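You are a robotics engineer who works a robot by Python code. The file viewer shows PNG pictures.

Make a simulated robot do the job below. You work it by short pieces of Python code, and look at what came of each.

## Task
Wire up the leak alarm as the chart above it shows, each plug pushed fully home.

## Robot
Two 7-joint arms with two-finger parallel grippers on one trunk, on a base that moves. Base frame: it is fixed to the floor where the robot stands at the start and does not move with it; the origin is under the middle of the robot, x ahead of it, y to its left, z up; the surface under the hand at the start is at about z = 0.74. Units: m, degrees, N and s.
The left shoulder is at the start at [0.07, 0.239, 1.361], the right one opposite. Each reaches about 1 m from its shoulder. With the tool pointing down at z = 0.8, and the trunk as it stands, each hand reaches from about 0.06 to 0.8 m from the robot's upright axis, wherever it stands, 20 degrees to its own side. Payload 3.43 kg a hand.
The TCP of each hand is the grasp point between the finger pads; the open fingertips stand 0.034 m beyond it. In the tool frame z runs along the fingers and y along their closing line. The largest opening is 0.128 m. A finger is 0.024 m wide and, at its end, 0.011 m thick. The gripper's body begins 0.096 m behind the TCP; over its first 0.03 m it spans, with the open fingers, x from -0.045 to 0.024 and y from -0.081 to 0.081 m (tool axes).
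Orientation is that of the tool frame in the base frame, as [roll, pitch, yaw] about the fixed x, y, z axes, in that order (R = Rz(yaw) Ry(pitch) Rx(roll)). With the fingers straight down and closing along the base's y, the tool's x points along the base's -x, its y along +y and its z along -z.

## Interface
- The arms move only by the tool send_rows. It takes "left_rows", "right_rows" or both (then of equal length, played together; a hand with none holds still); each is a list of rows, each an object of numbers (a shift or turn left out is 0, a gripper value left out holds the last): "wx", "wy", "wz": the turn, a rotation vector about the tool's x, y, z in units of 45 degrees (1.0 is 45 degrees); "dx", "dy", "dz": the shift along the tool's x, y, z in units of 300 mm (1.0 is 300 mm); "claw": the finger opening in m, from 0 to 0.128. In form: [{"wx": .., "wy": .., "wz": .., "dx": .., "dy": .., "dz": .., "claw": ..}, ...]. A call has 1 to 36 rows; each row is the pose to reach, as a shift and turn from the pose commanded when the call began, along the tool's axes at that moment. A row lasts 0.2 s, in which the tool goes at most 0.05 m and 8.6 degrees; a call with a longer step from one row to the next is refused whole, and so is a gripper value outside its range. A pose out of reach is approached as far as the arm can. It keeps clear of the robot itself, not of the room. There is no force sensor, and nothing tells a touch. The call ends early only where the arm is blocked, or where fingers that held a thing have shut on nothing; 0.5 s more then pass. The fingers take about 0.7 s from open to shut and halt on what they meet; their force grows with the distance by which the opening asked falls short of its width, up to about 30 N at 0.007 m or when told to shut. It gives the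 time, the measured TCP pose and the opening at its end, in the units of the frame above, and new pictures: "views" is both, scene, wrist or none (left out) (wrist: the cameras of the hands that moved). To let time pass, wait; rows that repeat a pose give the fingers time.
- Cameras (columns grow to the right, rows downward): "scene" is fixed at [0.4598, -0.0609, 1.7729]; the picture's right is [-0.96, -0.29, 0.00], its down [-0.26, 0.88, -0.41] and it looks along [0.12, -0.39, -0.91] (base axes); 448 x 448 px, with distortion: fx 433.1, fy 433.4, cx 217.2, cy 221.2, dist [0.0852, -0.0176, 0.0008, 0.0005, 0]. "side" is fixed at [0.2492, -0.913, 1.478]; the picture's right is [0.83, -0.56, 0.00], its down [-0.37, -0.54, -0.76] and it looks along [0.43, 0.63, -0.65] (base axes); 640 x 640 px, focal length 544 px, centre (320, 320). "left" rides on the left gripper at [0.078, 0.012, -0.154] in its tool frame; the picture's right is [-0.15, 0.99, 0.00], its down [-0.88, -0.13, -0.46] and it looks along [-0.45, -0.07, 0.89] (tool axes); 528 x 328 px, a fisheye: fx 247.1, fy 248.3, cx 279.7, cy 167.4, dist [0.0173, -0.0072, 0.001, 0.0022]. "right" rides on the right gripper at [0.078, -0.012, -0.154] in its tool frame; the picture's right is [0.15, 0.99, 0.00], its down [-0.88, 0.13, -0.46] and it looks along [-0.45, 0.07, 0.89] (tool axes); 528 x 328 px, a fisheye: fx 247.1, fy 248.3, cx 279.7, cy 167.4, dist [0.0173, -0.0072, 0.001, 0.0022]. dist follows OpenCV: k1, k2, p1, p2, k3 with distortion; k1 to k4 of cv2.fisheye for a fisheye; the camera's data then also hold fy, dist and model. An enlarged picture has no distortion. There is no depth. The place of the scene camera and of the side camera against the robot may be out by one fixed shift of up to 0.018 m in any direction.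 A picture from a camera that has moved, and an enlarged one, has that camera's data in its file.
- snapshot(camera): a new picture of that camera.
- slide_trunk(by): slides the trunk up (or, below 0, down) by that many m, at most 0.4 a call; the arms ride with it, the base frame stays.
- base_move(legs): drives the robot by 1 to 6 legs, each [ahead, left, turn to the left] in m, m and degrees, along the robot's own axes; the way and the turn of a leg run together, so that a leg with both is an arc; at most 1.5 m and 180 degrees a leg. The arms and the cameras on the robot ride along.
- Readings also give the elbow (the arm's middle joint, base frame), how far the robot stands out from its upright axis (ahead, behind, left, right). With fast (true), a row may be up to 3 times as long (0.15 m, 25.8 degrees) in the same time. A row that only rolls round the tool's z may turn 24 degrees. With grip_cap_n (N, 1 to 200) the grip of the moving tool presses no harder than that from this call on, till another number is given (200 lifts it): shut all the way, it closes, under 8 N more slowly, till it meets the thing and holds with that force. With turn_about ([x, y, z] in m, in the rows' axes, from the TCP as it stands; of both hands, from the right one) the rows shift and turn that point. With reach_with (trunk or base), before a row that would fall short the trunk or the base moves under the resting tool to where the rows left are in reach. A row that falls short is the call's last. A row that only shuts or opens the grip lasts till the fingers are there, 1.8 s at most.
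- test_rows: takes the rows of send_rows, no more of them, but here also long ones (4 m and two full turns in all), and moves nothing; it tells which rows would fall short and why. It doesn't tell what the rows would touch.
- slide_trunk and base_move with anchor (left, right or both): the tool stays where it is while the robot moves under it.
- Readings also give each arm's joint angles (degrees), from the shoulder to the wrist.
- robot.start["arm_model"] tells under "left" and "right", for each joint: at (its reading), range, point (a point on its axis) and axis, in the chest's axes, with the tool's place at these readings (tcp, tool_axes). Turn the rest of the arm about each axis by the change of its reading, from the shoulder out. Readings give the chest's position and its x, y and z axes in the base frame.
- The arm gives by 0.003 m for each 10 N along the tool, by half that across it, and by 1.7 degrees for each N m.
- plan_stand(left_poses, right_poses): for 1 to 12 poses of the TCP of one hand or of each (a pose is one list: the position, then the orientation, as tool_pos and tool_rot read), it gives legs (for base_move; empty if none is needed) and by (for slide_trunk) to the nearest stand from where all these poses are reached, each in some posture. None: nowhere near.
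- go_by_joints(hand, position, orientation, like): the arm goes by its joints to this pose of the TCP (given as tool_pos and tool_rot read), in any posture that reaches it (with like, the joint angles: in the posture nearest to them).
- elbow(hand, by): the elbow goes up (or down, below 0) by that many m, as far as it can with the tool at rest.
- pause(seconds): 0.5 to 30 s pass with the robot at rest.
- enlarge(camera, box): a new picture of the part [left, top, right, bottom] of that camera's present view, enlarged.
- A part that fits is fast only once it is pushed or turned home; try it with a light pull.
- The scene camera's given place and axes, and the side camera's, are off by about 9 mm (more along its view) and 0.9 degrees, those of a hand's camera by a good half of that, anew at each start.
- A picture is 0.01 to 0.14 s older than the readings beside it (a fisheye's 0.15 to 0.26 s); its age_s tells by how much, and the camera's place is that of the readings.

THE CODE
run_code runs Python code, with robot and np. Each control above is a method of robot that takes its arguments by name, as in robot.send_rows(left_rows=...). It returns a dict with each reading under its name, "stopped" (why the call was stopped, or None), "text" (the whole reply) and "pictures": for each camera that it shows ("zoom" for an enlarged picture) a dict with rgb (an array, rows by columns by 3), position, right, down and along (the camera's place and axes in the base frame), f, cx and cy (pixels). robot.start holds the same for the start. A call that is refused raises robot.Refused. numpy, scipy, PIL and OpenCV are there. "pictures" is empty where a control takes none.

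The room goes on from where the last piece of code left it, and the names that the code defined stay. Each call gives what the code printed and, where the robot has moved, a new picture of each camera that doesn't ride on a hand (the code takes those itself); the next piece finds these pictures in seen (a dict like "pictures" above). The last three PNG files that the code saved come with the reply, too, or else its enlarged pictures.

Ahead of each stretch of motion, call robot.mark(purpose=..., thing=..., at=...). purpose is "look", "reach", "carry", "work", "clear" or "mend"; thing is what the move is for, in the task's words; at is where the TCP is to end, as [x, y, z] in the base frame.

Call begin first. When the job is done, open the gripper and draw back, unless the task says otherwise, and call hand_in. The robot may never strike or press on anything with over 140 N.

Request:
begin()

```text
The code runs in /workdir/runs/start0.
time: 0.0
left_tool_pos: [0.7223, -0.0257, 1.1087]
left_tool_rot: [179.8, -0.1, -180.0]
left_gripper_width: 0.1277
left_joint angles: [67.8, -6.3, -40.0, 59.0, 38.7, -115.8, 42.2]
left_elbow: [0.4705, 0.1723, 1.2233]
right_tool_pos: [0.3955, -0.4656, 1.0331]
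right_tool_rot: [-180.0, -0.1, -180.0]
right_gripper_width: 0.1281
right_joint angles: [9.3, 79.5, -17.4, 128.4, -103.2, 90.2, -139.3]
right_elbow: [0.1135, -0.6558, 1.2805]
trunk travel left (down, up): [-0.841, 0.099]
robot x, y, heading: [0.0014, 0.0015, -0.1]
stands out: [0.781, 0.299, 0.302, 0.743]
chest position: [0.0055, -0.003, 1.36]
chest axes: [[1.0, 0.0, -0.0037], [0.0, 1.0, 0.0023], [0.0037, -0.0023, 1.0]]
at 0 s; pictures: scene, side
```

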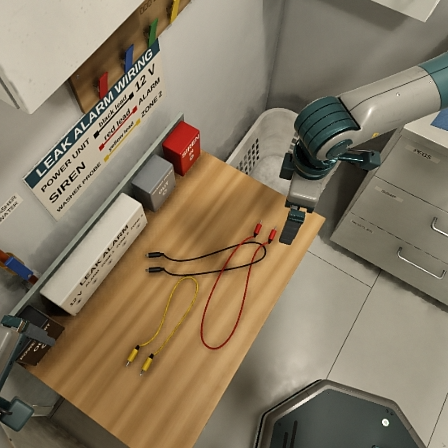

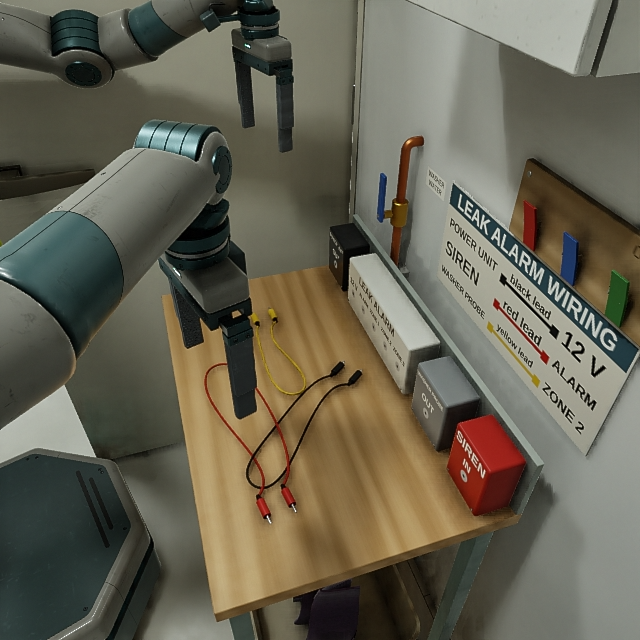

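```python
from PIL import Image
print(robot.start.keys())
print(robot.start['arm_model'])
def save(p,name):
    Image.fromarray(p['rgb']).save(name)
a=robot.enlarge(camera='side',box=[420,160,640,460]); print(a['text']); save(a['pictures']['zoom'],'a.png')
print({k:v for k,v in a['pictures']['zoom'].items() if k!='rgb'})
b=robot.enlarge(camera='side',box=[310,210,460,400]); save(b['pictures']['zoom'],'b.png')
c=robot.enlarge(camera='side',box=[390,340,550,530]); save(c['pictures']['zoom'],'c.png')
```

```text
dict_keys(['stopped', 'text', 'time', 'left_tool_pos', 'left_tool_rot', 'left_gripper_width', 'left_joint angles', 'left_elbow', 'right_tool_pos', 'right_tool_rot', 'right_gripper_width', 'right_joint angles', 'right_elbow', 'trunk travel left (down, up)', 'robot x, y, heading', 'stands out', 'chest position', 'chest axes', 'pictures', 'arm_model'])
{'left': {'at': [67.77, -6.28, -39.98, 59.03, 38.72, -115.79, 42.17], 'range': [[-66.0, 170.0], [-23.0, 147.0], [-147.0, 147.0], [2.0, 144.0], [-164.0, 164.0], [-115.0, 115.0], [-172.0, 172.0]], 'point': [[0.065, 0.1664, 0.0002], [0.065, 0.2425, 0.0001], [0.1835, 0.2284, -0.0478], [0.467, 0.1745, -0.1354], [0.5607, 0.1172, -0.1107], [0.7128, -0.0208, -0.0097], [0.7132, -0.021, -0.0647]], 'axis': [[0.0, -1.0, 0.0023], [0.3749, 0.0021, 0.9271], [-0.9215, 0.1102, 0.3724], [-0.3186, -0.7629, -0.5626], [-0.6646, 0.6029, -0.4412], [-0.6713, -0.7412, -0.0016], [-0.0062, 0.0034, 1.0]], 'slides': [False, False, False, False, False, False, False], 'tcp': [0.7143, -0.0216, -0.2457], 'tool_axes': [[-1.0, -0.0001, -0.0062], [0.0, 1.0, -0.0034], [0.0062, -0.0034, -1.0]]}, 'right': {'at': [9.32, 79.49, -17.45, 128.38, -103.19, 90.24, -139.25], 'range': [[-66.0, 170.0], [-23.0, 147.0], [-147.0, 147.0], [2.0, 144.0], [-164.0, 164.0], [-115.0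, 115.0], [-172.0, 172.0]], 'point': [[0.065, -0.1602, 0.001], [0.065, -0.2364, 0.0011], [0.0689, -0.3628, -0.0217], [0.1103, -0.656, -0.0793], [0.2126, -0.6097, -0.0859], [0.3859, -0.4601, -0.0845], [0.3862, -0.4603, -0.1395]], 'axis': [[0.0, -1.0, 0.0023], [-0.9862, -0.0004, -0.1656], [0.0302, -0.9836, -0.1776], [0.1403, -0.1718, 0.9751], [0.7571, 0.6533, 0.0061], [-0.6533, 0.7571, -0.0067], [0.0059, -0.0037, -1.0]], 'slides': [False, False, False, False, False, False, False], 'tcp': [0.3873, -0.461, -0.3205], 'tool_axes': [[-1.0, -0.0007, -0.0059], [-0.0007, 1.0, -0.0037], [0.0059, -0.0037, -1.0]]}}
2.13 times; it has an f, cx and cy of its own
{'position': array([ 0.2492, -0.913 ,  1.478 ]), 'right': array([ 0.8274, -0.5616,  0.    ]), 'down': array([-0.3651, -0.5379, -0.7598]), 'along': array([ 0.4267,  0.6287, -0.6501]), 'f': 1161.2, 'cx': -42.7, 'cy': 341.3, 'age_s': 0.103}
at 0 s; pictures: a.png, b.png, c.png
```

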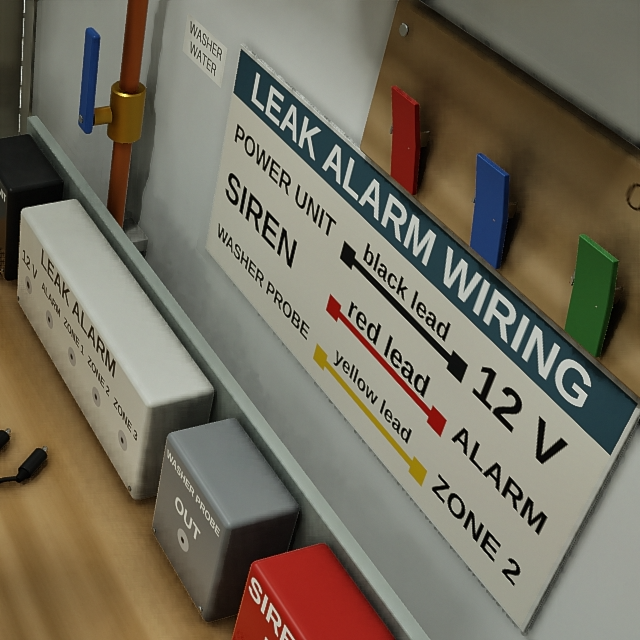

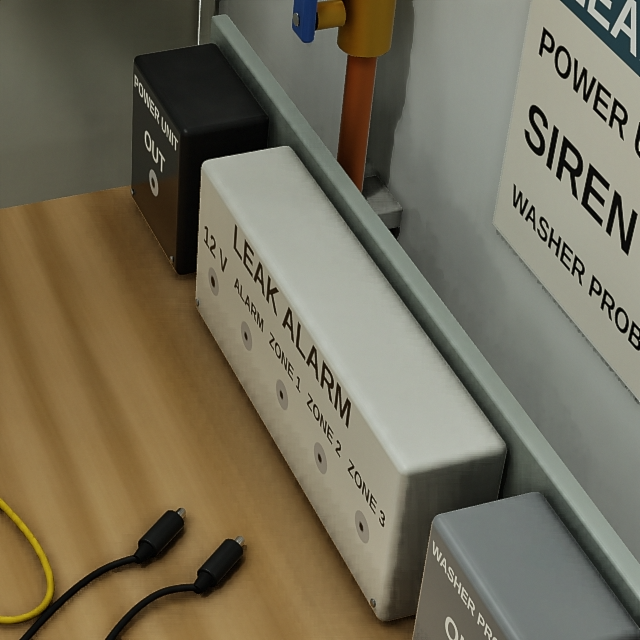

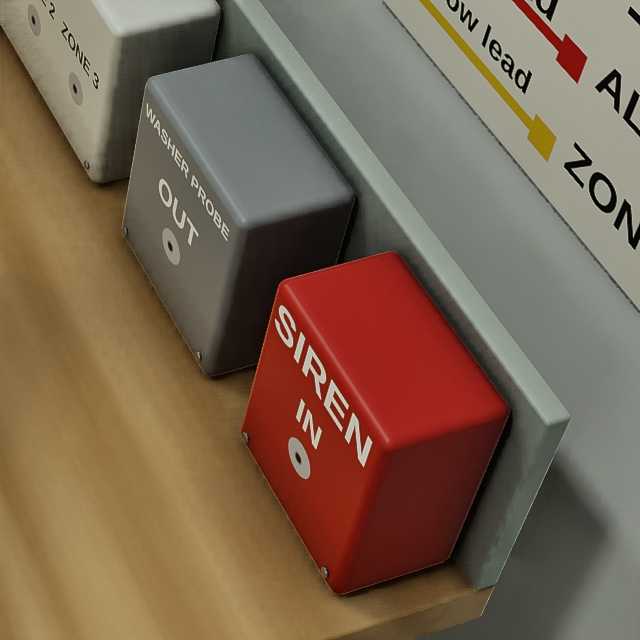

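```python
a=robot.enlarge(camera='side',box=[180,290,420,540]); save(a['pictures']['zoom'],'a.png')
l=robot.snapshot(camera='left'); r=robot.snapshot(camera='right')
print(l['text'])
for s,k in ((l,'left'),(r,'right')):
    print({kk:v for kk,v in s['pictures'][k].items() if kk!='rgb'})
L0=l['pictures']['left'];R0=r['pictures']['right']
Image.fromarray(L0['rgb']).resize((1056,656),Image.LANCZOS).save('b.png')
Image.fromarray(R0['rgb']).resize((1056,656),Image.LANCZOS).save('c.png')
for k in ('scene','side'): print({kk:v for kk,v in robot.start['pictures'][k].items() if kk!='rgb'})
```

```text
taken
{'position': array([ 0.6443, -0.0148,  1.2623]), 'right': array([0.145 , 0.9894, 0.0018]), 'down': array([ 0.881 , -0.1299,  0.4551]), 'along': array([ 0.4505, -0.0644, -0.8904]), 'f': 247.1, 'cx': 279.7, 'cy': 167.4, 'fy': 248.3, 'dist': array([ 0.0173, -0.0072,  0.001 ,  0.0022]), 'model': 'fisheye', 'age_s': 0.203}
{'position': array([ 0.317 , -0.4778,  1.1891]), 'right': array([-0.1482,  0.9889,  0.0018]), 'down': array([0.8816, 0.1313, 0.4535]), 'along': array([ 0.4482,  0.0689, -0.8913]), 'f': 247.1, 'cx': 279.7, 'cy': 167.4, 'fy': 248.3, 'dist': array([ 0.0173, -0.0072,  0.001 ,  0.0022]), 'model': 'fisheye', 'age_s': 0.241}
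{'position': array([ 0.4598, -0.0609,  1.7729]), 'right': array([-0.9585, -0.2852,  0.    ]), 'down': array([-0.2605,  0.8756, -0.4068]), 'along': array([ 0.116 , -0.3899, -0.9135]), 'f': 433.1, 'cx': 217.2, 'cy': 221.2, 'fy': 433.4, 'dist': array([ 0.0852, -0.0176,  0.0008,  0.0005,  0.    ]), 'model': 'radial', 'age_s': 0.11}
{'position': array([ 0.2492, -0.913 ,  1.478 ]), 'right': array([ 0.8274, -0.5616,  0.    ]), 'down': array([-0.3651, -0.5379, -0.7598]), 'along': array([ 0.4267,  0.6287, -0.6501]), 'f': 544.3, 'cx': 320.0, 'cy': 320.0, 'age_s': 0.103}
at 0 s; pictures: a.png, b.png, c.png
```

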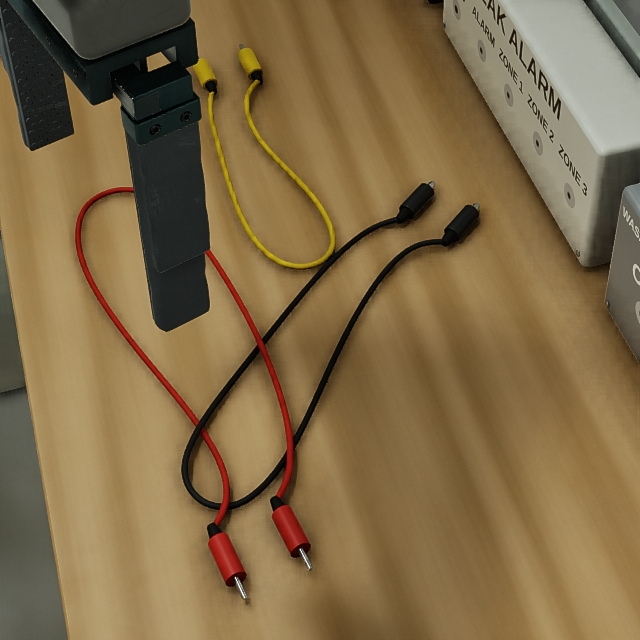

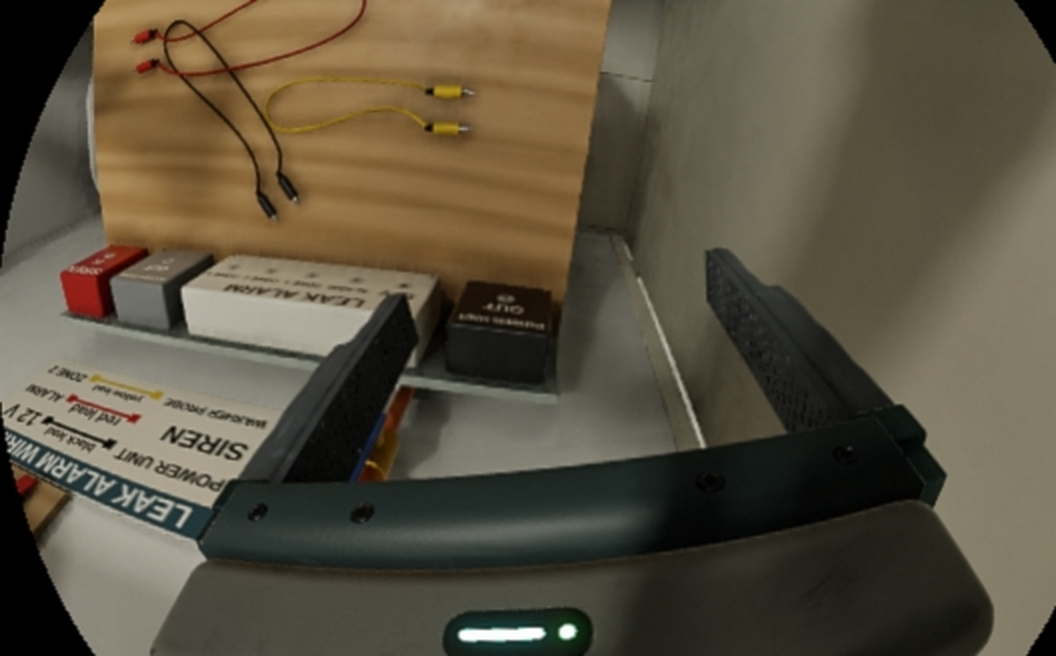

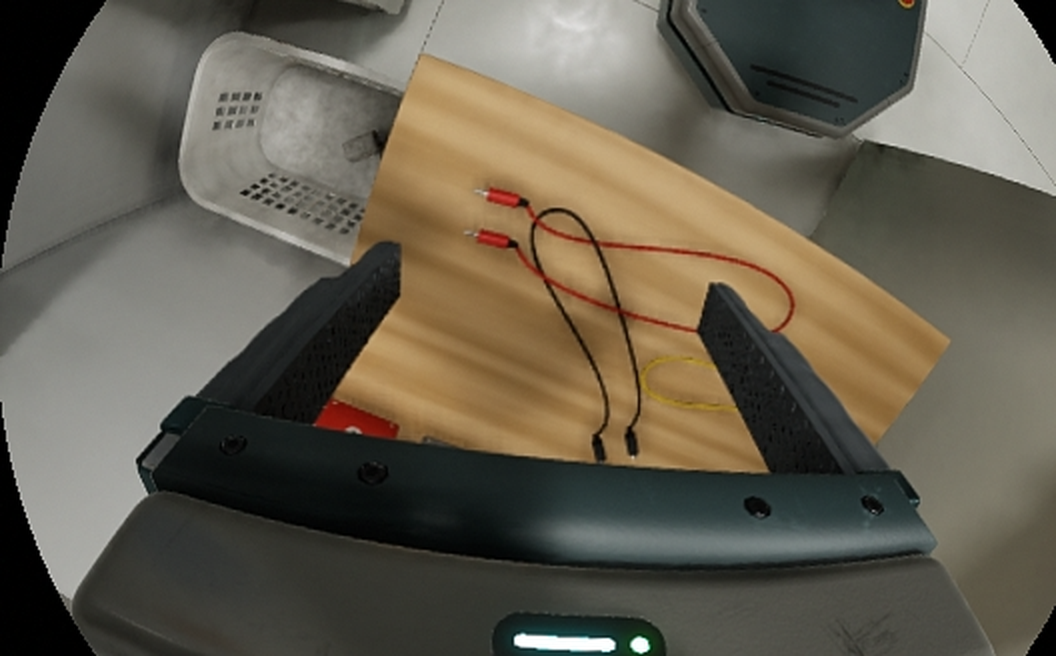

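```python
import cv2
from scipy.spatial.transform import Rotation as Rot
def camR(p): return np.array([p['right'],p['down'],p['along']]).T
def pix2cam(p,uv):
    uv=np.array(uv,float).reshape(-1,2)
    K=np.array([[p['f'],0,p['cx']],[0,p.get('fy',p['f']),p['cy']],[0,0,1.]])
    m=p.get('model')
    if m=='fisheye': n=cv2.fisheye.undistortPoints(uv.reshape(-1,1,2),K,np.array(p['dist'],float)).reshape(-1,2)
    elif m=='radial': n=cv2.undistortPoints(uv.reshape(-1,1,2),K,np.array(p['dist'],float)).reshape(-1,2)
    else: n=(uv-K[:2,2])/[K[0,0],K[1,1]]
    d=np.c_[n,np.ones(len(n))]
    return d/np.linalg.norm(d,axis=1,keepdims=True)
def ray(p,uv):
    return np.array(p['position']),(camR(p)@pix2cam(p,uv).T).T
def onz(p,uv,z):
    o,d=ray(p,uv); t=(z-o[2])/d[:,2]
    return o+d*t[:,None]
def proj(p,X):
    X=np.array(X,float).reshape(-1,3)
    c=(X-p['position'])@camR(p)
    K=np.array([[p['f'],0,p['cx']],[0,p.get('fy',p['f']),p['cy']],[0,0,1.]])
    m=p.get('model')
    if m=='fisheye': return cv2.fisheye.projectPoints(c.reshape(-1,1,3),np.zeros(3),np.zeros(3),K,np.array(p['dist'],float))[0].reshape(-1,2)
    if m=='radial': return cv2.projectPoints(c.reshape(-1,1,3),np.zeros(3),np.zeros(3),K,np.array(p['dist'],float))[0].reshape(-1,2)
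    return c[:,:2]/c[:,2:]*[K[0,0],K[1,1]]+K[:2,2]
def tri(obs):
    A=np.zeros((3,3));b=np.zeros(3);rs=[]
    for p,uv in obs:
        o,d=ray(p,uv);d=d[0];M=np.eye(3)-np.outer(d,d);A+=M;b+=M@o;rs.append((o,M))
    X=np.linalg.solve(A,b)
    return X,[round(float(np.linalg.norm(M@(X-o))),4) for o,M in rs]
def zoom(cam,box,name=None):
    p=robot.enlarge(camera=cam,box=[int(round(v)) for v in box])['pictures']['zoom']
    if name: save(p,name)
    return p
np.set_printoptions(precision=4,suppress=True)
Z={}
Z['s_cross']=zoom('side',[225,405,335,525],'a.png')
Z['r_cross']=zoom('right',[228,80,328,180],'b.png')
Z['l_cross']=zoom('left',[55,0,165,115],'c.png')
for k in Z: print({kk:v for kk,v in Z[k].items() if kk!='rgb'}, Z[k]['rgb'].shape)
```

```text
{'position': array([ 0.2492, -0.913 ,  1.478 ]), 'right': array([ 0.8274, -0.5616,  0.    ]), 'down': array([-0.3651, -0.5379, -0.7598]), 'along': array([ 0.4267,  0.6287, -0.6501]), 'f': 2902.9, 'cx': 533.3, 'cy': -453.3, 'age_s': 0.103} (640, 640, 3)
{'position': array([ 0.317 , -0.4778,  1.1891]), 'right': array([-0.1482,  0.9889,  0.0018]), 'down': array([0.8816, 0.1313, 0.4535]), 'along': array([ 0.4482,  0.0689, -0.8913]), 'f': 1235.5, 'cx': 273.2, 'cy': 461.9, 'age_s': 0.241} (528, 528, 3)
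{'position': array([ 0.6443, -0.0148,  1.2623]), 'right': array([0.145 , 0.9894, 0.0018]), 'down': array([ 0.881 , -0.1299,  0.4551]), 'along': array([ 0.4505, -0.0644, -0.8904]), 'f': 470.5, 'cx': 766.1, 'cy': 602.0, 'age_s': 0.203} (528, 528, 3)
at 0 s; pictures: a.png, b.png, c.png
```

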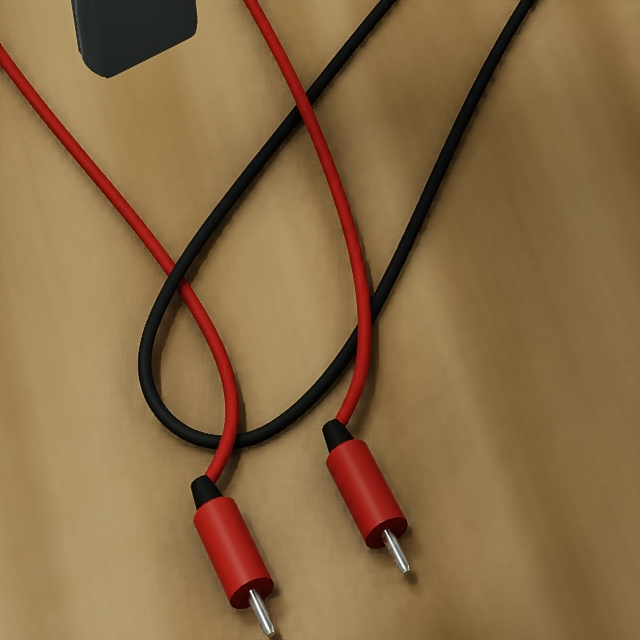

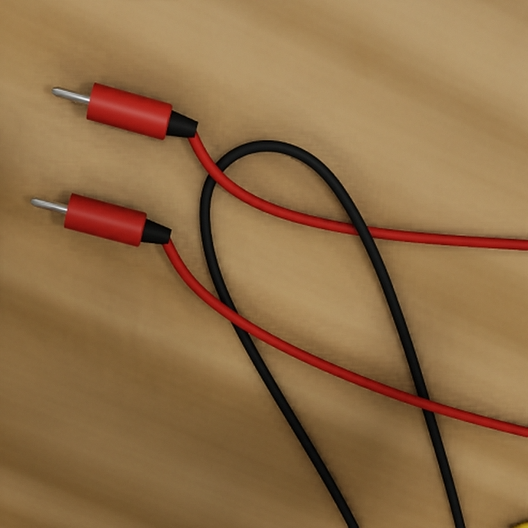

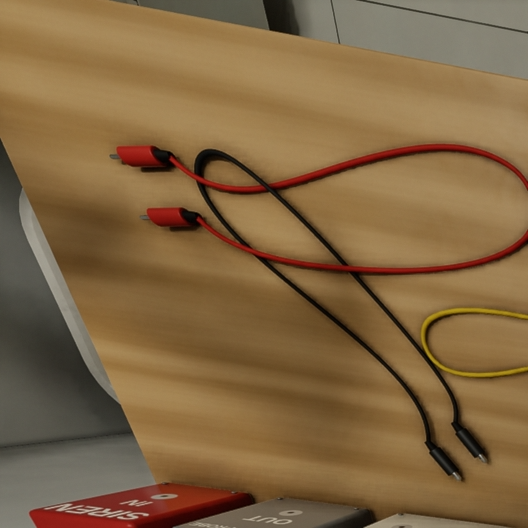

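```python
Z['l_pow']=zoom('left',[180,105,290,200],'a.png')
Z['l_alm']=zoom('left',[95,90,215,190],'b.png')
Z['l_yel']=zoom('left',[190,20,260,90],'c.png')
```

```text
at 0 s; pictures: a.png, b.png, c.png
```

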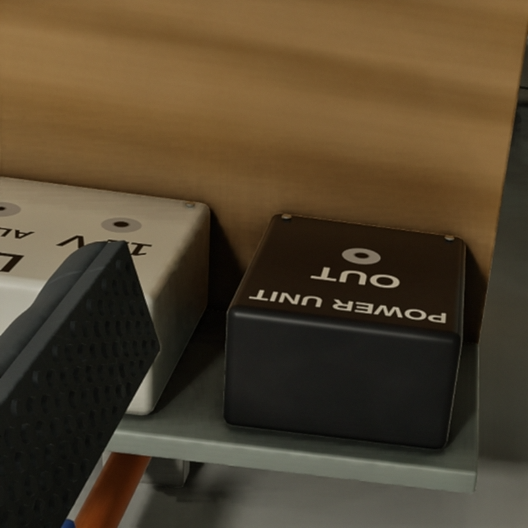

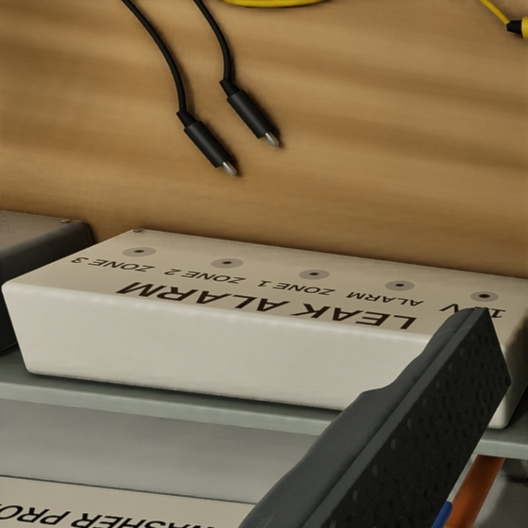

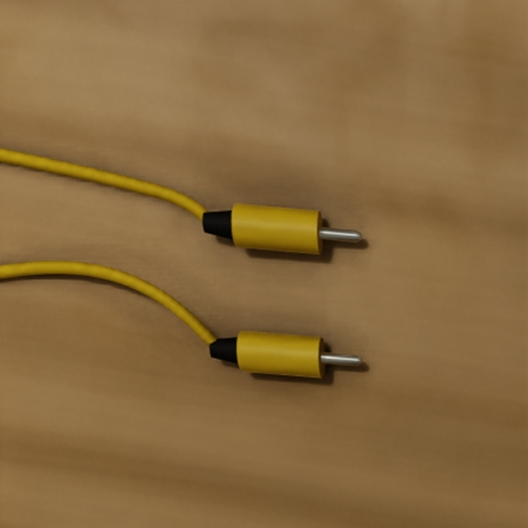

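```python
Z['s_1']=zoom('side',[305,225,411,331],'a.png')
Z['s_2']=zoom('side',[325,295,431,401],'b.png')
Z['s_3']=zoom('side',[395,395,515,515],'c.png')
```

```text
at 0 s; pictures: a.png, b.png, c.png
```

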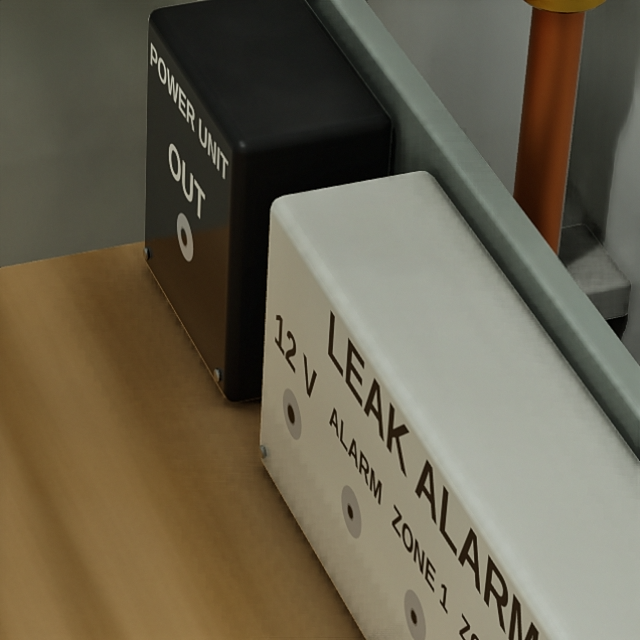

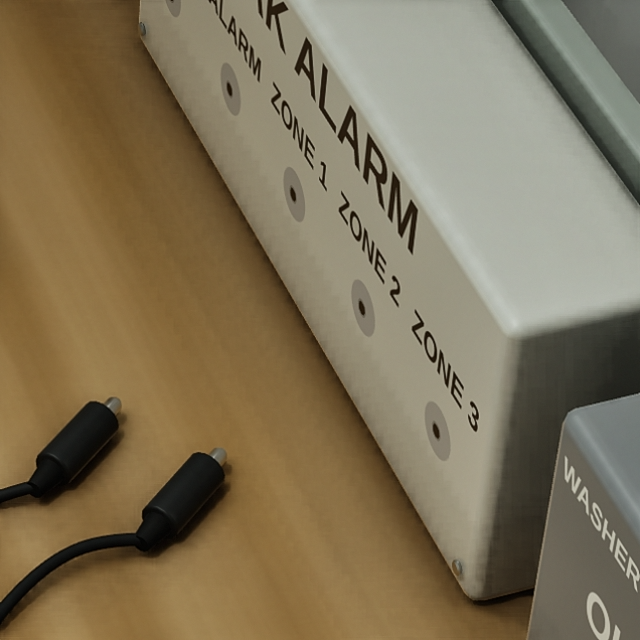

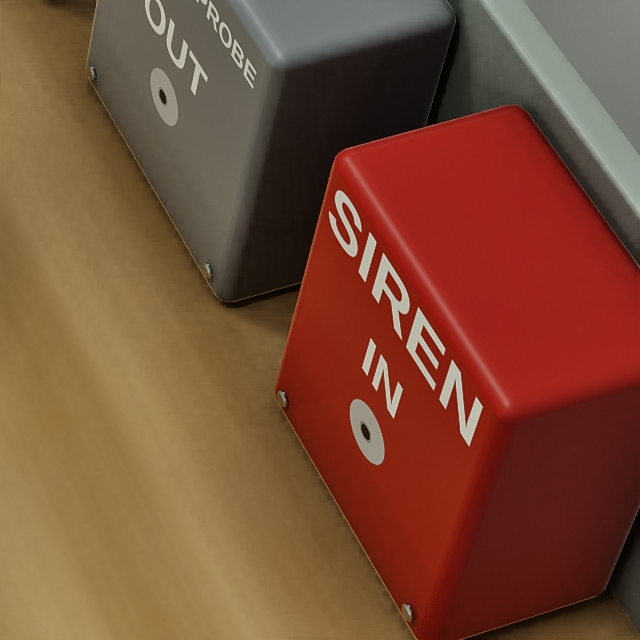

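```python
Z['c_1']=zoom('scene',[20,250,170,400],'a.png')
Z['c_2']=zoom('scene',[85,145,225,285],'b.png')
Z['c_3']=zoom('scene',[235,185,335,285],'c.png')
```

```text
at 0 s; pictures: a.png, b.png, c.png
```

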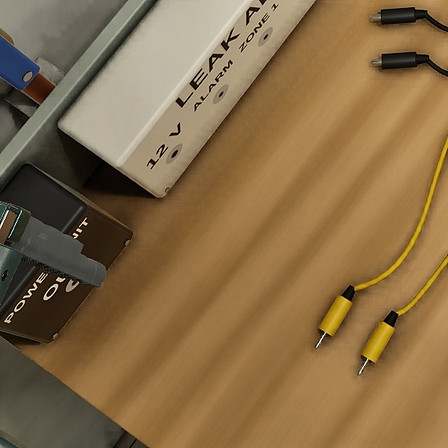

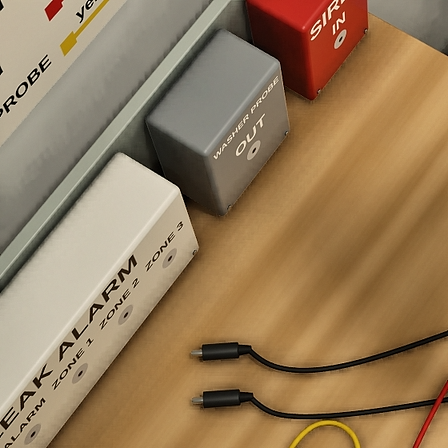

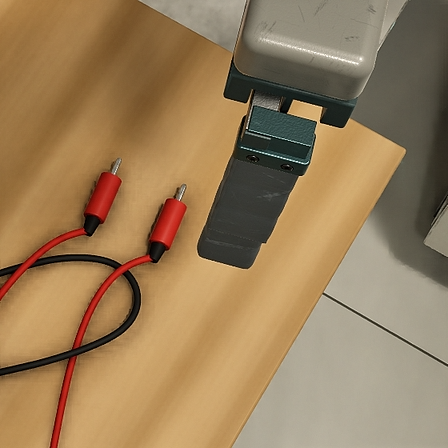

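```python
from scipy.optimize import least_squares
OBS=[]
def add(k,**kw):
    for n,uv in kw.items(): OBS.append((k,n,np.array(uv,float)))
add('s_1',pow=(185,238),v12=(291,413),alarm=(350,511),z1=(414,617),powL=(147,254),powR=(217,376),almL=(264,452))
add('s_2',alarm=(229,89),z1=(293,194),z2=(362,308),z3=(436,431),almL=(143,29),almR=(457,568),Blt=(116,402),Brt=(220,453))
add('s_3',probe=(163,97),siren=(365,432),prL=(93,73),prR=(208,270),siL=(281,399),siR=(408,612))
add('s_cross',R1t=(271,634),R2t=(407,571))
add('l_pow',pow=(361,256),v12=(121,224),almL=(189,205),powR=(287,217),powL=(449,238))
add('l_alm',z3=(139,251),z2=(227,262),z1=(314,273),alarm=(400,285),v12=(484,296),almR=(137,231),prL=(65,221),Blt=(276,145),Brt=(234,174))
add('l_yel',Y1t=(361,237),Y2t=(361,361),Y1b=(204,222),Y2b=(210,349))
add('l_cross',siren=(164,497),R1t=(110,157),R2t=(140,217))
add('r_cross',R1t=(53,91),R2t=(32,202),R1b=(197,129),R2b=(171,237))
add('c_1',v12=(175,153),alarm=(222,94),z1=(267,36),Y2t=(317,348),Y1t=(360,374),Brt=(370,18),Blt=(372,62),almL=(167,190),powR=(128,242),powL=(55,336),Y2b=(352,287),Y1b=(394,312))
add('c_2',alarm=(35,433),z1=(81,373),z2=(126,315),z3=(170,258),probe=(253,150),siren=(341,39),almR=(195,254),prL=(228,207),prR=(286,133),siL=(316,93),siR=(366,27))
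add('c_3',R2t=(119,158),R1t=(184,184),R2b=(88,234),R1b=(154,261))
camof=lambda k:{'s':'side','c':'scene','l':'left','r':'right'}[k[0]]
CAMS=['side','scene','left','right']
def corr(p,e):
    q=dict(p);R=camR(p);q['position']=np.array(p['position'])+R@e[:3]
    R2=R@Rot.from_rotvec(e[3:]).as_matrix();q['right'],q['down'],q['along']=R2.T
    return q
def BA():
    names=sorted({n for k,n,uv in OBS})
    X0=np.array([tri([(Z[k],uv) for k,nn,uv in OBS if nn==n])[0] for n in names])
    def res(x):
        E=x[:24].reshape(4,6);sh=x[24:27];X=x[27:].reshape(-1,3);r=[]
        cs={k:corr(Z[k],E[CAMS.index(camof(k))]) for k in {o[0] for o in OBS}}
        for k,n,uv in OBS:
            r+=list((proj(cs[k],X[names.index(n)]-(sh if k[0] in 'sc' else 0))[0]-uv)/1.2)
        for i in range(4):
            s=1 if i<2 else .55
            r+=list(E[i,:3]/(np.array([.005,.005,.007])*s))+list(E[i,3:]/(np.radians(.55)*s))
        r+=list(sh/.008)
        return np.array(r)
    s=least_squares(res,np.r_[np.zeros(27),X0.ravel()],x_scale=1e-3)
    return s,dict(zip(names,s.x[27:].reshape(-1,3)))
s,P=BA()
E=s.x[:24].reshape(4,6);print(E[:,:3],np.degrees(E[:,3:]),s.x[24:27]);print(np.sqrt(np.mean(s.fun**2)),np.abs(s.fun).max())
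for n in P: print(n,P[n])
```

```text
[[-0.0005  0.0018  0.0011]
 [ 0.0023 -0.0011 -0.0043]
 [-0.0002 -0.0002 -0.0008]
 [ 0.0002  0.001   0.0021]] [[-0.1618  0.1445 -0.0507]
 [-0.1495  0.9659 -0.0191]
 [-0.03   -0.0747 -0.1358]
 [-0.1092  0.0265  0.0293]] [-0.0077 -0.0028  0.0019]
0.3554150377280247 1.7561248958745446
Blt [ 0.6966 -0.3319  0.7368]
Brt [ 0.7107 -0.368   0.7364]
R1b [ 0.4173 -0.4892  0.7375]
R1t [ 0.4117 -0.5411  0.7379]
R2b [ 0.4578 -0.4939  0.7392]
R2t [ 0.4523 -0.5462  0.7382]
Y1b [ 0.611  -0.1486  0.7449]
Y1t [ 0.6223 -0.1     0.7336]
Y2b [ 0.6484 -0.1574  0.744 ]
Y2t [ 0.6599 -0.1086  0.7344]
alarm [ 0.7915 -0.2643  0.7755]
almL [ 0.8143 -0.1873  0.7399]
almR [ 0.7374 -0.4489  0.7407]
pow [ 0.84   -0.1015  0.7738]
powL [ 0.8511 -0.0614  0.7386]
powR [ 0.8275 -0.1406  0.7391]
prL [ 0.7243 -0.4955  0.7408]
prR [ 0.7011 -0.5744  0.7413]
probe [ 0.7131 -0.5348  0.7757]
siL [ 0.6886 -0.6194  0.7389]
siR [ 0.6653 -0.6912  0.7453]
siren [ 0.6777 -0.6552  0.7761]
v12 [ 0.8075 -0.2102  0.7753]
z1 [ 0.7758 -0.3183  0.7755]
z2 [ 0.7602 -0.372   0.7754]
z3 [ 0.7444 -0.4259  0.7757]
at 0 s; pictures: none, as the robot has not moved
```

```python
sh=s.x[24:27]
def fix(p,cam):
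    q=corr(p,E[CAMS.index(cam)])
    if cam in('side','scene'): q['position']=q['position']+sh
    return q
S0=fix(robot.start['pictures']['side'],'side');C0=fix(robot.start['pictures']['scene'],'scene');Lf=fix(L0,'left');Rf=fix(R0,'right')
socks=['pow','v12','alarm','z1','z2','z3','probe','siren']
SP=np.array([P[n] for n in socks]); d=np.linalg.svd(SP[:,:2]-SP[:,:2].mean(0))[2][0]; d*=np.sign(d[1])
V=np.r_[d,0];U=np.array([d[1],-d[0],0]);TH=np.degrees(np.arctan2(U[1],U[0]));print(TH)
T=np.array([U,V,[0,0,1]])
uv=lambda X:(T@np.array(X).reshape(-1,3).T).T
for n in P: print(n,uv(P[n])[0])
zt=.733
print('table corners R',uv(onz(Rf,np.array([[422,54],[950,341]])/2,zt)))
print('table corners S',uv(onz(S0,[[162,295],[214,613],[520,515]],zt)))
print('wall end floor R',uv(onz(Rf,np.array([[862,140],[1050,190]])/2,0)),onz(Rf,np.array([[862,140],[1050,190]])/2,0))
print('wall floor S',uv(onz(S0,[[100,462],[175,447]],0)))
print('wall floor L',uv(onz(Lf,np.array([[630,235],[655,60]])/2,0)))
print('base',onz(Rf,np.array([[660,35],[728,113],[845,138],[915,95]])/2,0.2))
red=[(270,243),(262,245),(254,252),(249,264),(245,285),(241,310),(233,331),(223,344),(213,348),(204,343),(201,330),(204,311),(213,289),(226,263),(240,246),(248,238),(255,237)]
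blk=[(161,255),(170,260),(185,260),(210,255),(235,246),(252,243),(262,245),(266,252),(262,259),(250,263),(225,270),(200,273),(178,275),(162,269)]
yel=[(138,346),(150,340),(160,326),(167,307),(173,289),(181,279),(191,277),(197,283),(196,296),(187,314),(172,334),(160,349),(152,355)]
for n,c in(('red',red),('blk',blk),('yel',yel)):
    X=onz(C0,c,zt+.003);print(n,np.linalg.norm(np.diff(X,axis=0),axis=1).sum());print(uv(X)[:,:2].round(3).tolist())
print('chart corner',[ (uv(tri([(S0,a),(C0,b)])[0]),tri([(S0,a),(C0,b)])[1]) for a,b in (((453,180),(23,178)),((585,455),(168,100)),((437,277),(56,220)))])
print('lever top',uv(tri([(S0,(383,175)),(C0,(8,262))])[0]))
print('cabinet corner',tri([(S0,(577,75)),(C0,(27,114))]),uv(tri([(S0,(577,75)),(C0,(27,114))])[0]))
print('left hand',uv(robot.start['left_tool_pos']),uv(robot.start['left_elbow']),uv([.07,.239,1.36]),uv([.07,-.239,1.36]))
Image.fromarray(robot.start['pictures']['scene']['rgb']).resize((1120,1120),Image.LANCZOS).save('a.png')
Image.fromarray(robot.start['pictures']['side']['rgb']).resize((1120,1120),Image.LANCZOS).save('b.png')
```

```text
-16.292426983545884
Blt [ 0.7617 -0.1232  0.7368]
Brt [ 0.7853 -0.1538  0.7364]
R1b [ 0.5378 -0.3524  0.7375]
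R1t [ 0.547  -0.4039  0.7379]
R2b [ 0.578  -0.3456  0.7392]
R2t [ 0.5873 -0.3973  0.7382]
Y1b [0.6282 0.0288 0.7449]
Y1t [0.6253 0.0786 0.7336]
Y2b [0.6665 0.0309 0.744 ]
Y2t [0.6638 0.0809 0.7344]
alarm [ 0.8338 -0.0316  0.7755]
almL [0.8342 0.0487 0.7399]
almR [ 0.8337 -0.2241  0.7407]
pow [0.8347 0.1382 0.7738]
powL [0.8342 0.1798 0.7386]
powR [0.8337 0.0972 0.7391]
prL [ 0.8342 -0.2724  0.7408]
prR [ 0.8341 -0.3547  0.7413]
probe [ 0.8345 -0.3133  0.7757]
siL [ 0.8347 -0.4014  0.7389]
siR [ 0.8325 -0.4768  0.7453]
siren [ 0.8343 -0.4388  0.7761]
v12 [0.834  0.0248 0.7753]
z1 [ 0.8339 -0.0878  0.7755]
z2 [ 0.8341 -0.1438  0.7754]
z3 [ 0.834  -0.2     0.7757]
table corners R [[ 0.4479 -0.4985  0.733 ]
 [ 0.4434  0.2011  0.733 ]]
table corners S [[ 0.4497  0.1991  0.733 ]
 [ 0.4478 -0.498   0.733 ]
 [ 0.9023 -0.5008  0.733 ]]
wall end floor R [[ 0.1358  0.372   0.    ]
 [-0.2269  1.1937  0.    ]] [[0.2347 0.319  0.    ]
 [0.1171 1.2094 0.    ]]
wall floor S [[0.1382 0.3751 0.    ]
 [0.3725 0.3603 0.    ]]
wall floor L [[0.9432 0.4    0.    ]
 [0.484  0.3827 0.    ]]
base [[ 0.1569 -0.3048  0.2   ]
 [ 0.2793 -0.1406  0.2   ]
 [ 0.2577  0.1394  0.2   ]
 [ 0.1012  0.3047  0.2   ]]
red 0.6585295301131524
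[[0.536, -0.355], [0.551, -0.339], [0.558, -0.311], [0.553, -0.277], [0.533, -0.225], [0.51, -0.167], [0.5, -0.114], [0.505, -0.077], [0.519, -0.057], [0.543, -0.055], [0.565, -0.076], [0.584, -0.117], [0.594, -0.174], [0.603, -0.248], [0.597, -0.306], [0.591, -0.336], [0.577, -0.348]]
blk 0.5716897544853347
[[0.753, -0.176], [0.726, -0.178], [0.694, -0.198], [0.649, -0.244], [0.608, -0.299], [0.575, -0.33], [0.551, -0.339], [0.533, -0.328], [0.532, -0.306], [0.552, -0.281], [0.595, -0.231], [0.644, -0.19], [0.687, -0.156], [0.729, -0.148]]
yel 0.4410619448508375
[[0.668, 0.032], [0.653, 0.007], [0.652, -0.031], [0.664, -0.077], [0.677, -0.121], [0.675, -0.152], [0.657, -0.17], [0.636, -0.165], [0.62, -0.137], [0.614, -0.089], [0.617, -0.032], [0.621, 0.011], [0.629, 0.031]]
chart corner [(array([[ 0.9555, -0.0863,  1.0666]]), [0.0002, 0.0002]), (array([[ 0.9542, -0.508 ,  0.8656]]), [0.0059, 0.0059]), (array([[ 0.9594, -0.0863,  0.8687]]), [0.0022, 0.0022])]
lever top [[0.8901 0.0468 1.0237]]
cabinet corner (array([ 0.9079, -0.4536,  1.2147]), [0.0627, 0.0627]) [[ 0.9987 -0.1807  1.2147]]
left hand [[0.7005 0.178  1.1087]] [[0.4033 0.2974 1.2233]] [[0.0001 0.249  1.36  ]] [[ 0.1342 -0.2098  1.36  ]]
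at 0 s; pictures: a.png, b.png
```

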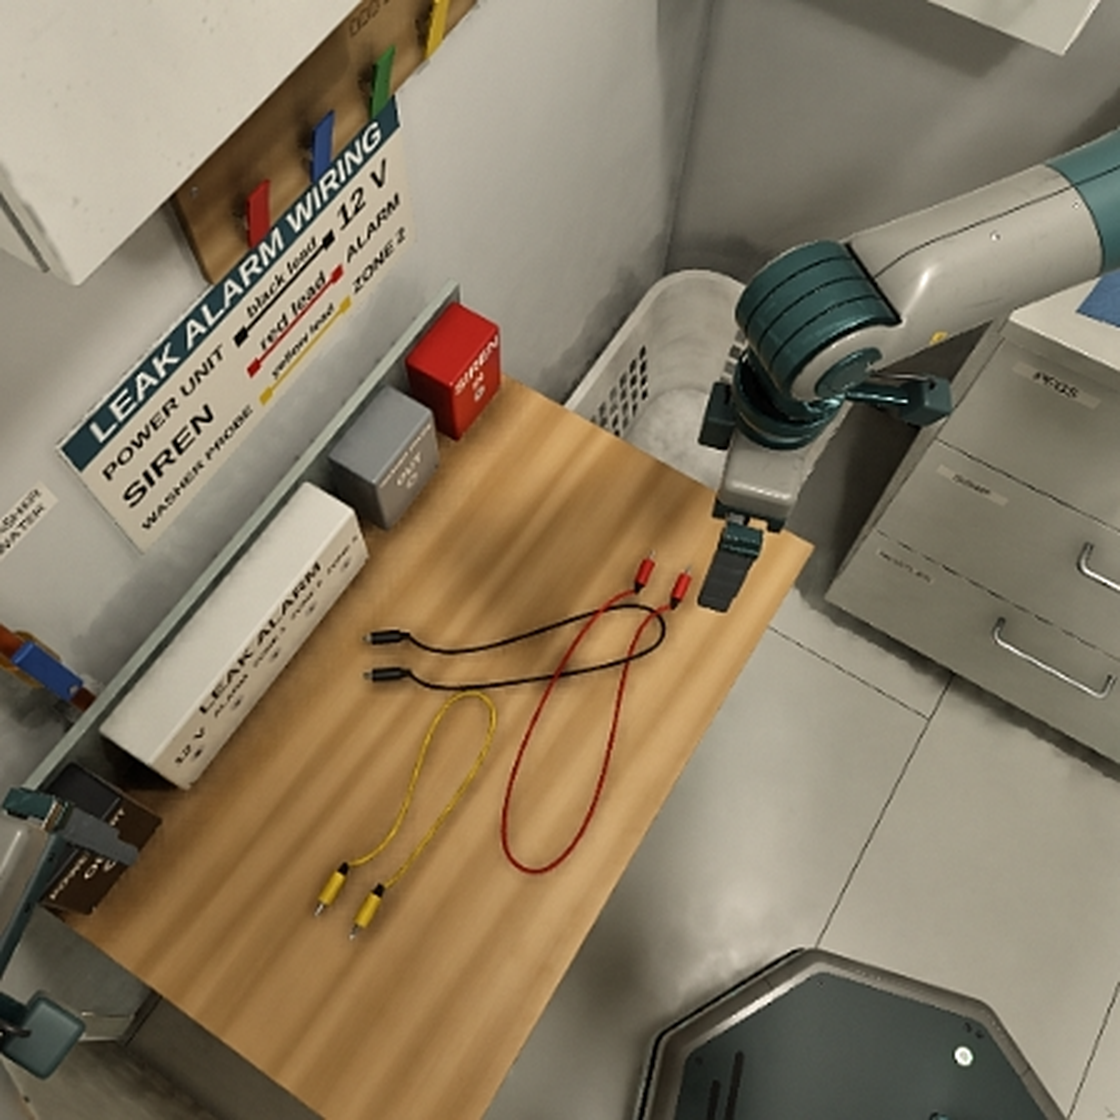

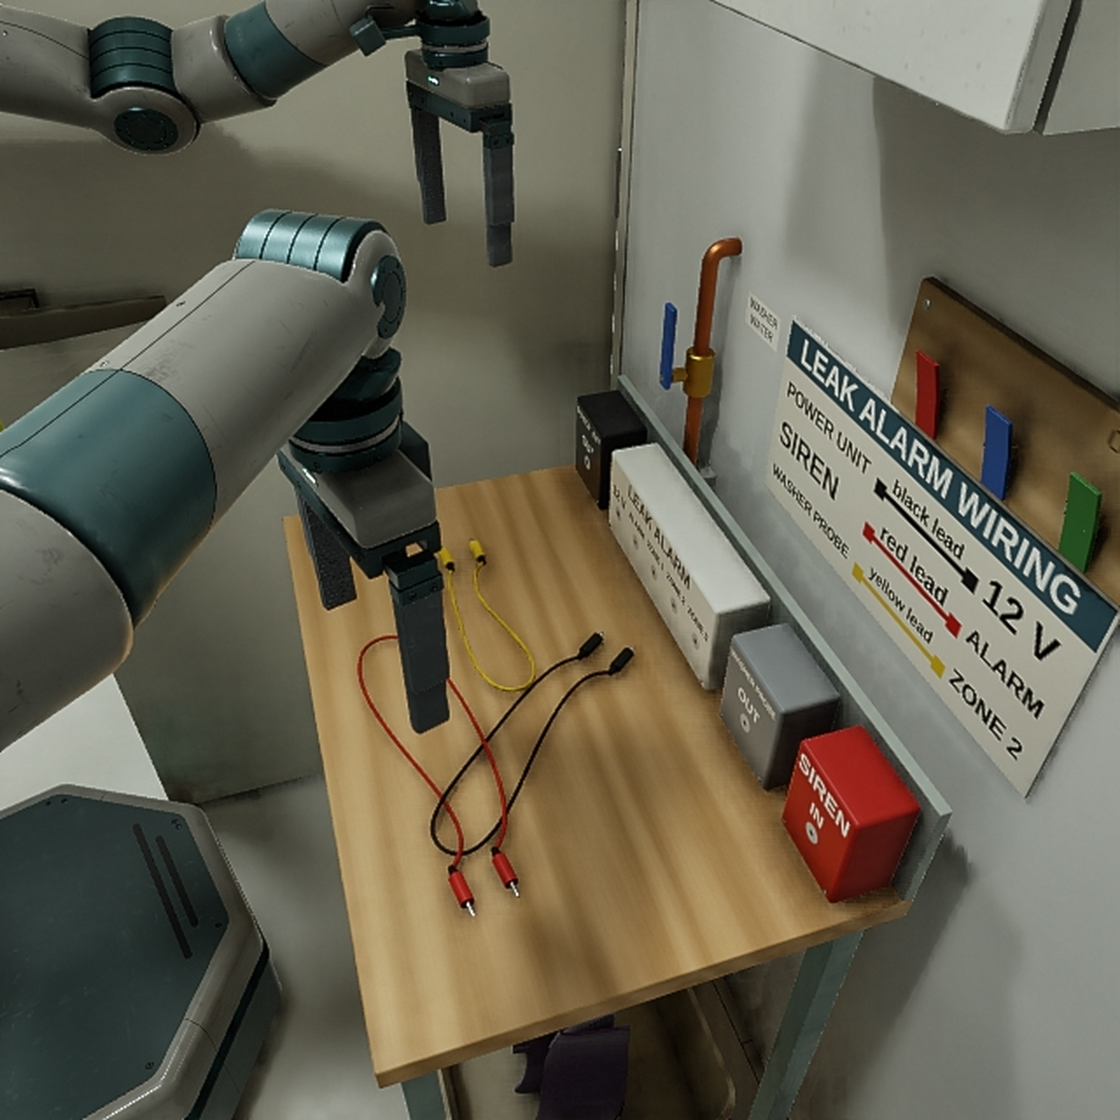

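```python
def uvray(p,px):
    o,d=ray(p,px);return T@o,T@d[0]
o1,d1=uvray(S0,(577,75));o2,d2=uvray(C0,(30,114))
t=np.linalg.solve(np.array([[d1[0],-d2[0]],[d1[2],-d2[2]]]),(o2-o1)[[0,2]]);print('cab',o1+t[0]*d1,o2+t[1]*d2)
print('drawers floor',uv(onz(C0,np.array([[828,600],[1118,775]])/2.5,0)))
for z in (.7,.8,.9): print('drawers top',z,uv(onz(C0,np.array([[1010,318],[1118,370]])/2.5,z)))
print('room corner',uv(onz(C0,np.array([[668,270]])/2.5,0)))
o,d=uvray(C0,np.array([700,50])/2.5);print('corner line',o+d*(0.958-o[0])/d[0])
o,d=uvray(C0,np.array([1063,52])/2.5)
for z in (1.0,1.2,1.3,1.4,1.5): print('shelf',o+d*(z-o[2])/d[2])
zoom('scene',[300,0,448,148],'a.png');zoom('side',[0,80,200,280],'b.png');zoom('right',[20,0,260,160],'c.png')
```

```text
cab [ 0.8057 -0.4608  1.3507] [ 0.8057 -0.0951  1.3507]
drawers floor [[ 0.379  -0.8098  0.    ]
 [-0.1463 -0.7885 -0.    ]]
drawers top 0.7 [[ 0.3889 -0.9068  0.7   ]
 [ 0.2565 -0.9043  0.7   ]]
drawers top 0.8 [[ 0.3945 -0.8168  0.8   ]
 [ 0.2744 -0.8145  0.8   ]]
drawers top 0.9 [[ 0.4002 -0.7267  0.9   ]
 [ 0.2923 -0.7247  0.9   ]]
room corner [[ 0.9724 -1.2782  0.    ]]
corner line [ 0.958  -1.2004  0.592 ]
shelf [ 0.4876 -0.947   1.    ]
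shelf [ 0.4778 -0.6873  1.2   ]
shelf [ 0.4729 -0.5574  1.3   ]
shelf [ 0.468  -0.4275  1.4   ]
shelf [ 0.4631 -0.2976  1.5   ]
at 0 s; pictures: a.png, b.png, c.png
```

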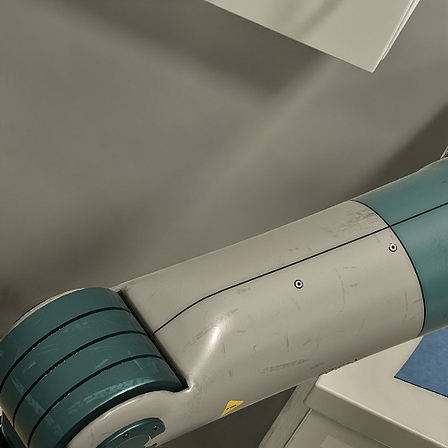

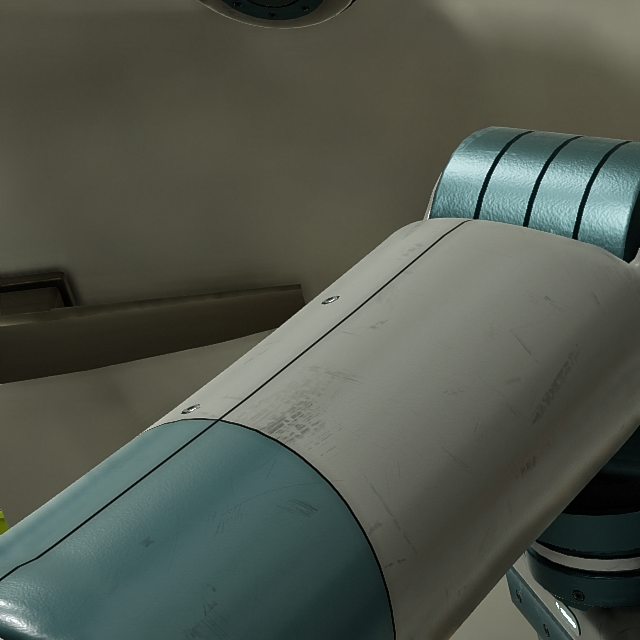

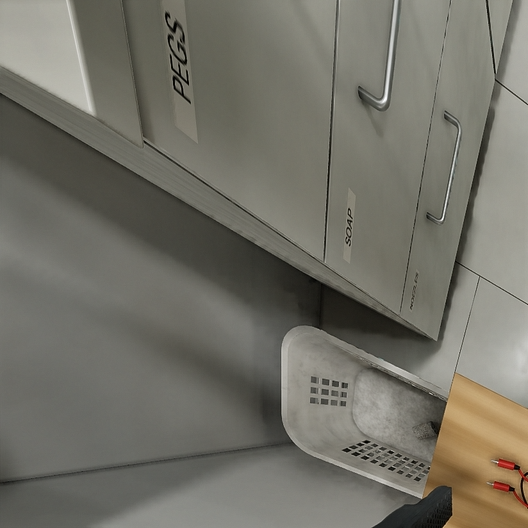

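```python
Z['r_f1']=zoom('right',[160,105,220,165],'a.png')
Z['r_f2']=zoom('right',[330,125,390,185],'b.png')
Z['s_f']=zoom('side',[165,315,275,425],'c.png')
def toolR(psi,al):
    psi,al=np.radians([psi,al]);a=np.array([np.cos(psi),np.sin(psi),0]);k=np.array([0,0,1.])
    z=np.sin(al)*a-np.cos(al)*k;x=np.cos(al)*a+np.sin(al)*k
    return np.array([x,np.cross(z,x),z]).T
rpy=lambda R:Rot.from_matrix(R).as_euler('xyz',degrees=True)
eul=lambda e:Rot.from_euler('xyz',e,degrees=True).as_matrix()
W=lambda u,v,z:T.T@np.array([u,v,z])
CMD={'right':(np.array(robot.start['right_tool_pos']),eul([180,0,180])),'left':(np.array(robot.start['left_tool_pos']),eul([180,0,180]))}
def mkrows(hand,poses,claws=None,start=None):
    p0,R0_=start or CMD[hand];rows=[];prev=np.zeros(3)
    for i,(p,R) in enumerate(poses):
        d=R0_.T@(p-p0)/.3;w=Rot.from_matrix(R0_.T@R).as_rotvec();n=np.linalg.norm(w)
        if n>1e-6:
            w2=w/n*(n-2*np.pi)
            if np.linalg.norm(w2-prev)<np.linalg.norm(w-prev): w=w2
        prev=w;w=np.degrees(w)/45
        r=dict(dx=float(d[0]),dy=float(d[1]),dz=float(d[2]),wx=float(w[0]),wy=float(w[1]),wz=float(w[2]))
        if claws is not None and claws[i] is not None: r['claw']=float(claws[i])
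        rows.append(r)
    return rows
for AL in (25,30):
    # heading of the tool's x: 180 at the start; falls as joint 7 rises
    seq=[(W(.52,-.34,1.0),toolR(100,0)),(W(.54,-.34,.95),toolR(10,10)),(W(.57,-.33,.86),toolR(-96,AL)),(W(.58,-.35,.767),toolR(-96,AL)),
     (W(.7,-.1,.88),toolR(-30,AL)),(W(.806,-.032,.804),toolR(TH,AL)),(W(.54,-.36,.767),toolR(-96,AL)),(W(.806,-.439,.804),toolR(TH,AL)),
     (W(.73,-.145,.767),toolR(17,AL)),(W(.806,.025,.804),toolR(TH,AL)),(W(.75,-.175,.767),toolR(17,AL)),(W(.812,.138,.804),toolR(TH,AL)),
     (W(.665,.035,.767),toolR(77,AL)),(W(.806,-.144,.804),toolR(TH,AL)),(W(.625,.035,.767),toolR(77,AL)),(W(.806,-.313,.804),toolR(TH,AL))]
    try:
        r=robot.test_rows(right_rows=mkrows('right',seq[:14]));print(AL,r['text'],r.keys())
    except robot.Refused as e: print(e)
```

```text
25 every row is in reach dict_keys(['stopped', 'text', 'every row is in reach', 'pictures'])
30 every row is in reach dict_keys(['stopped', 'text', 'every row is in reach', 'pictures'])
at 0 s; pictures: scene, side, a.png, b.png, c.png
```

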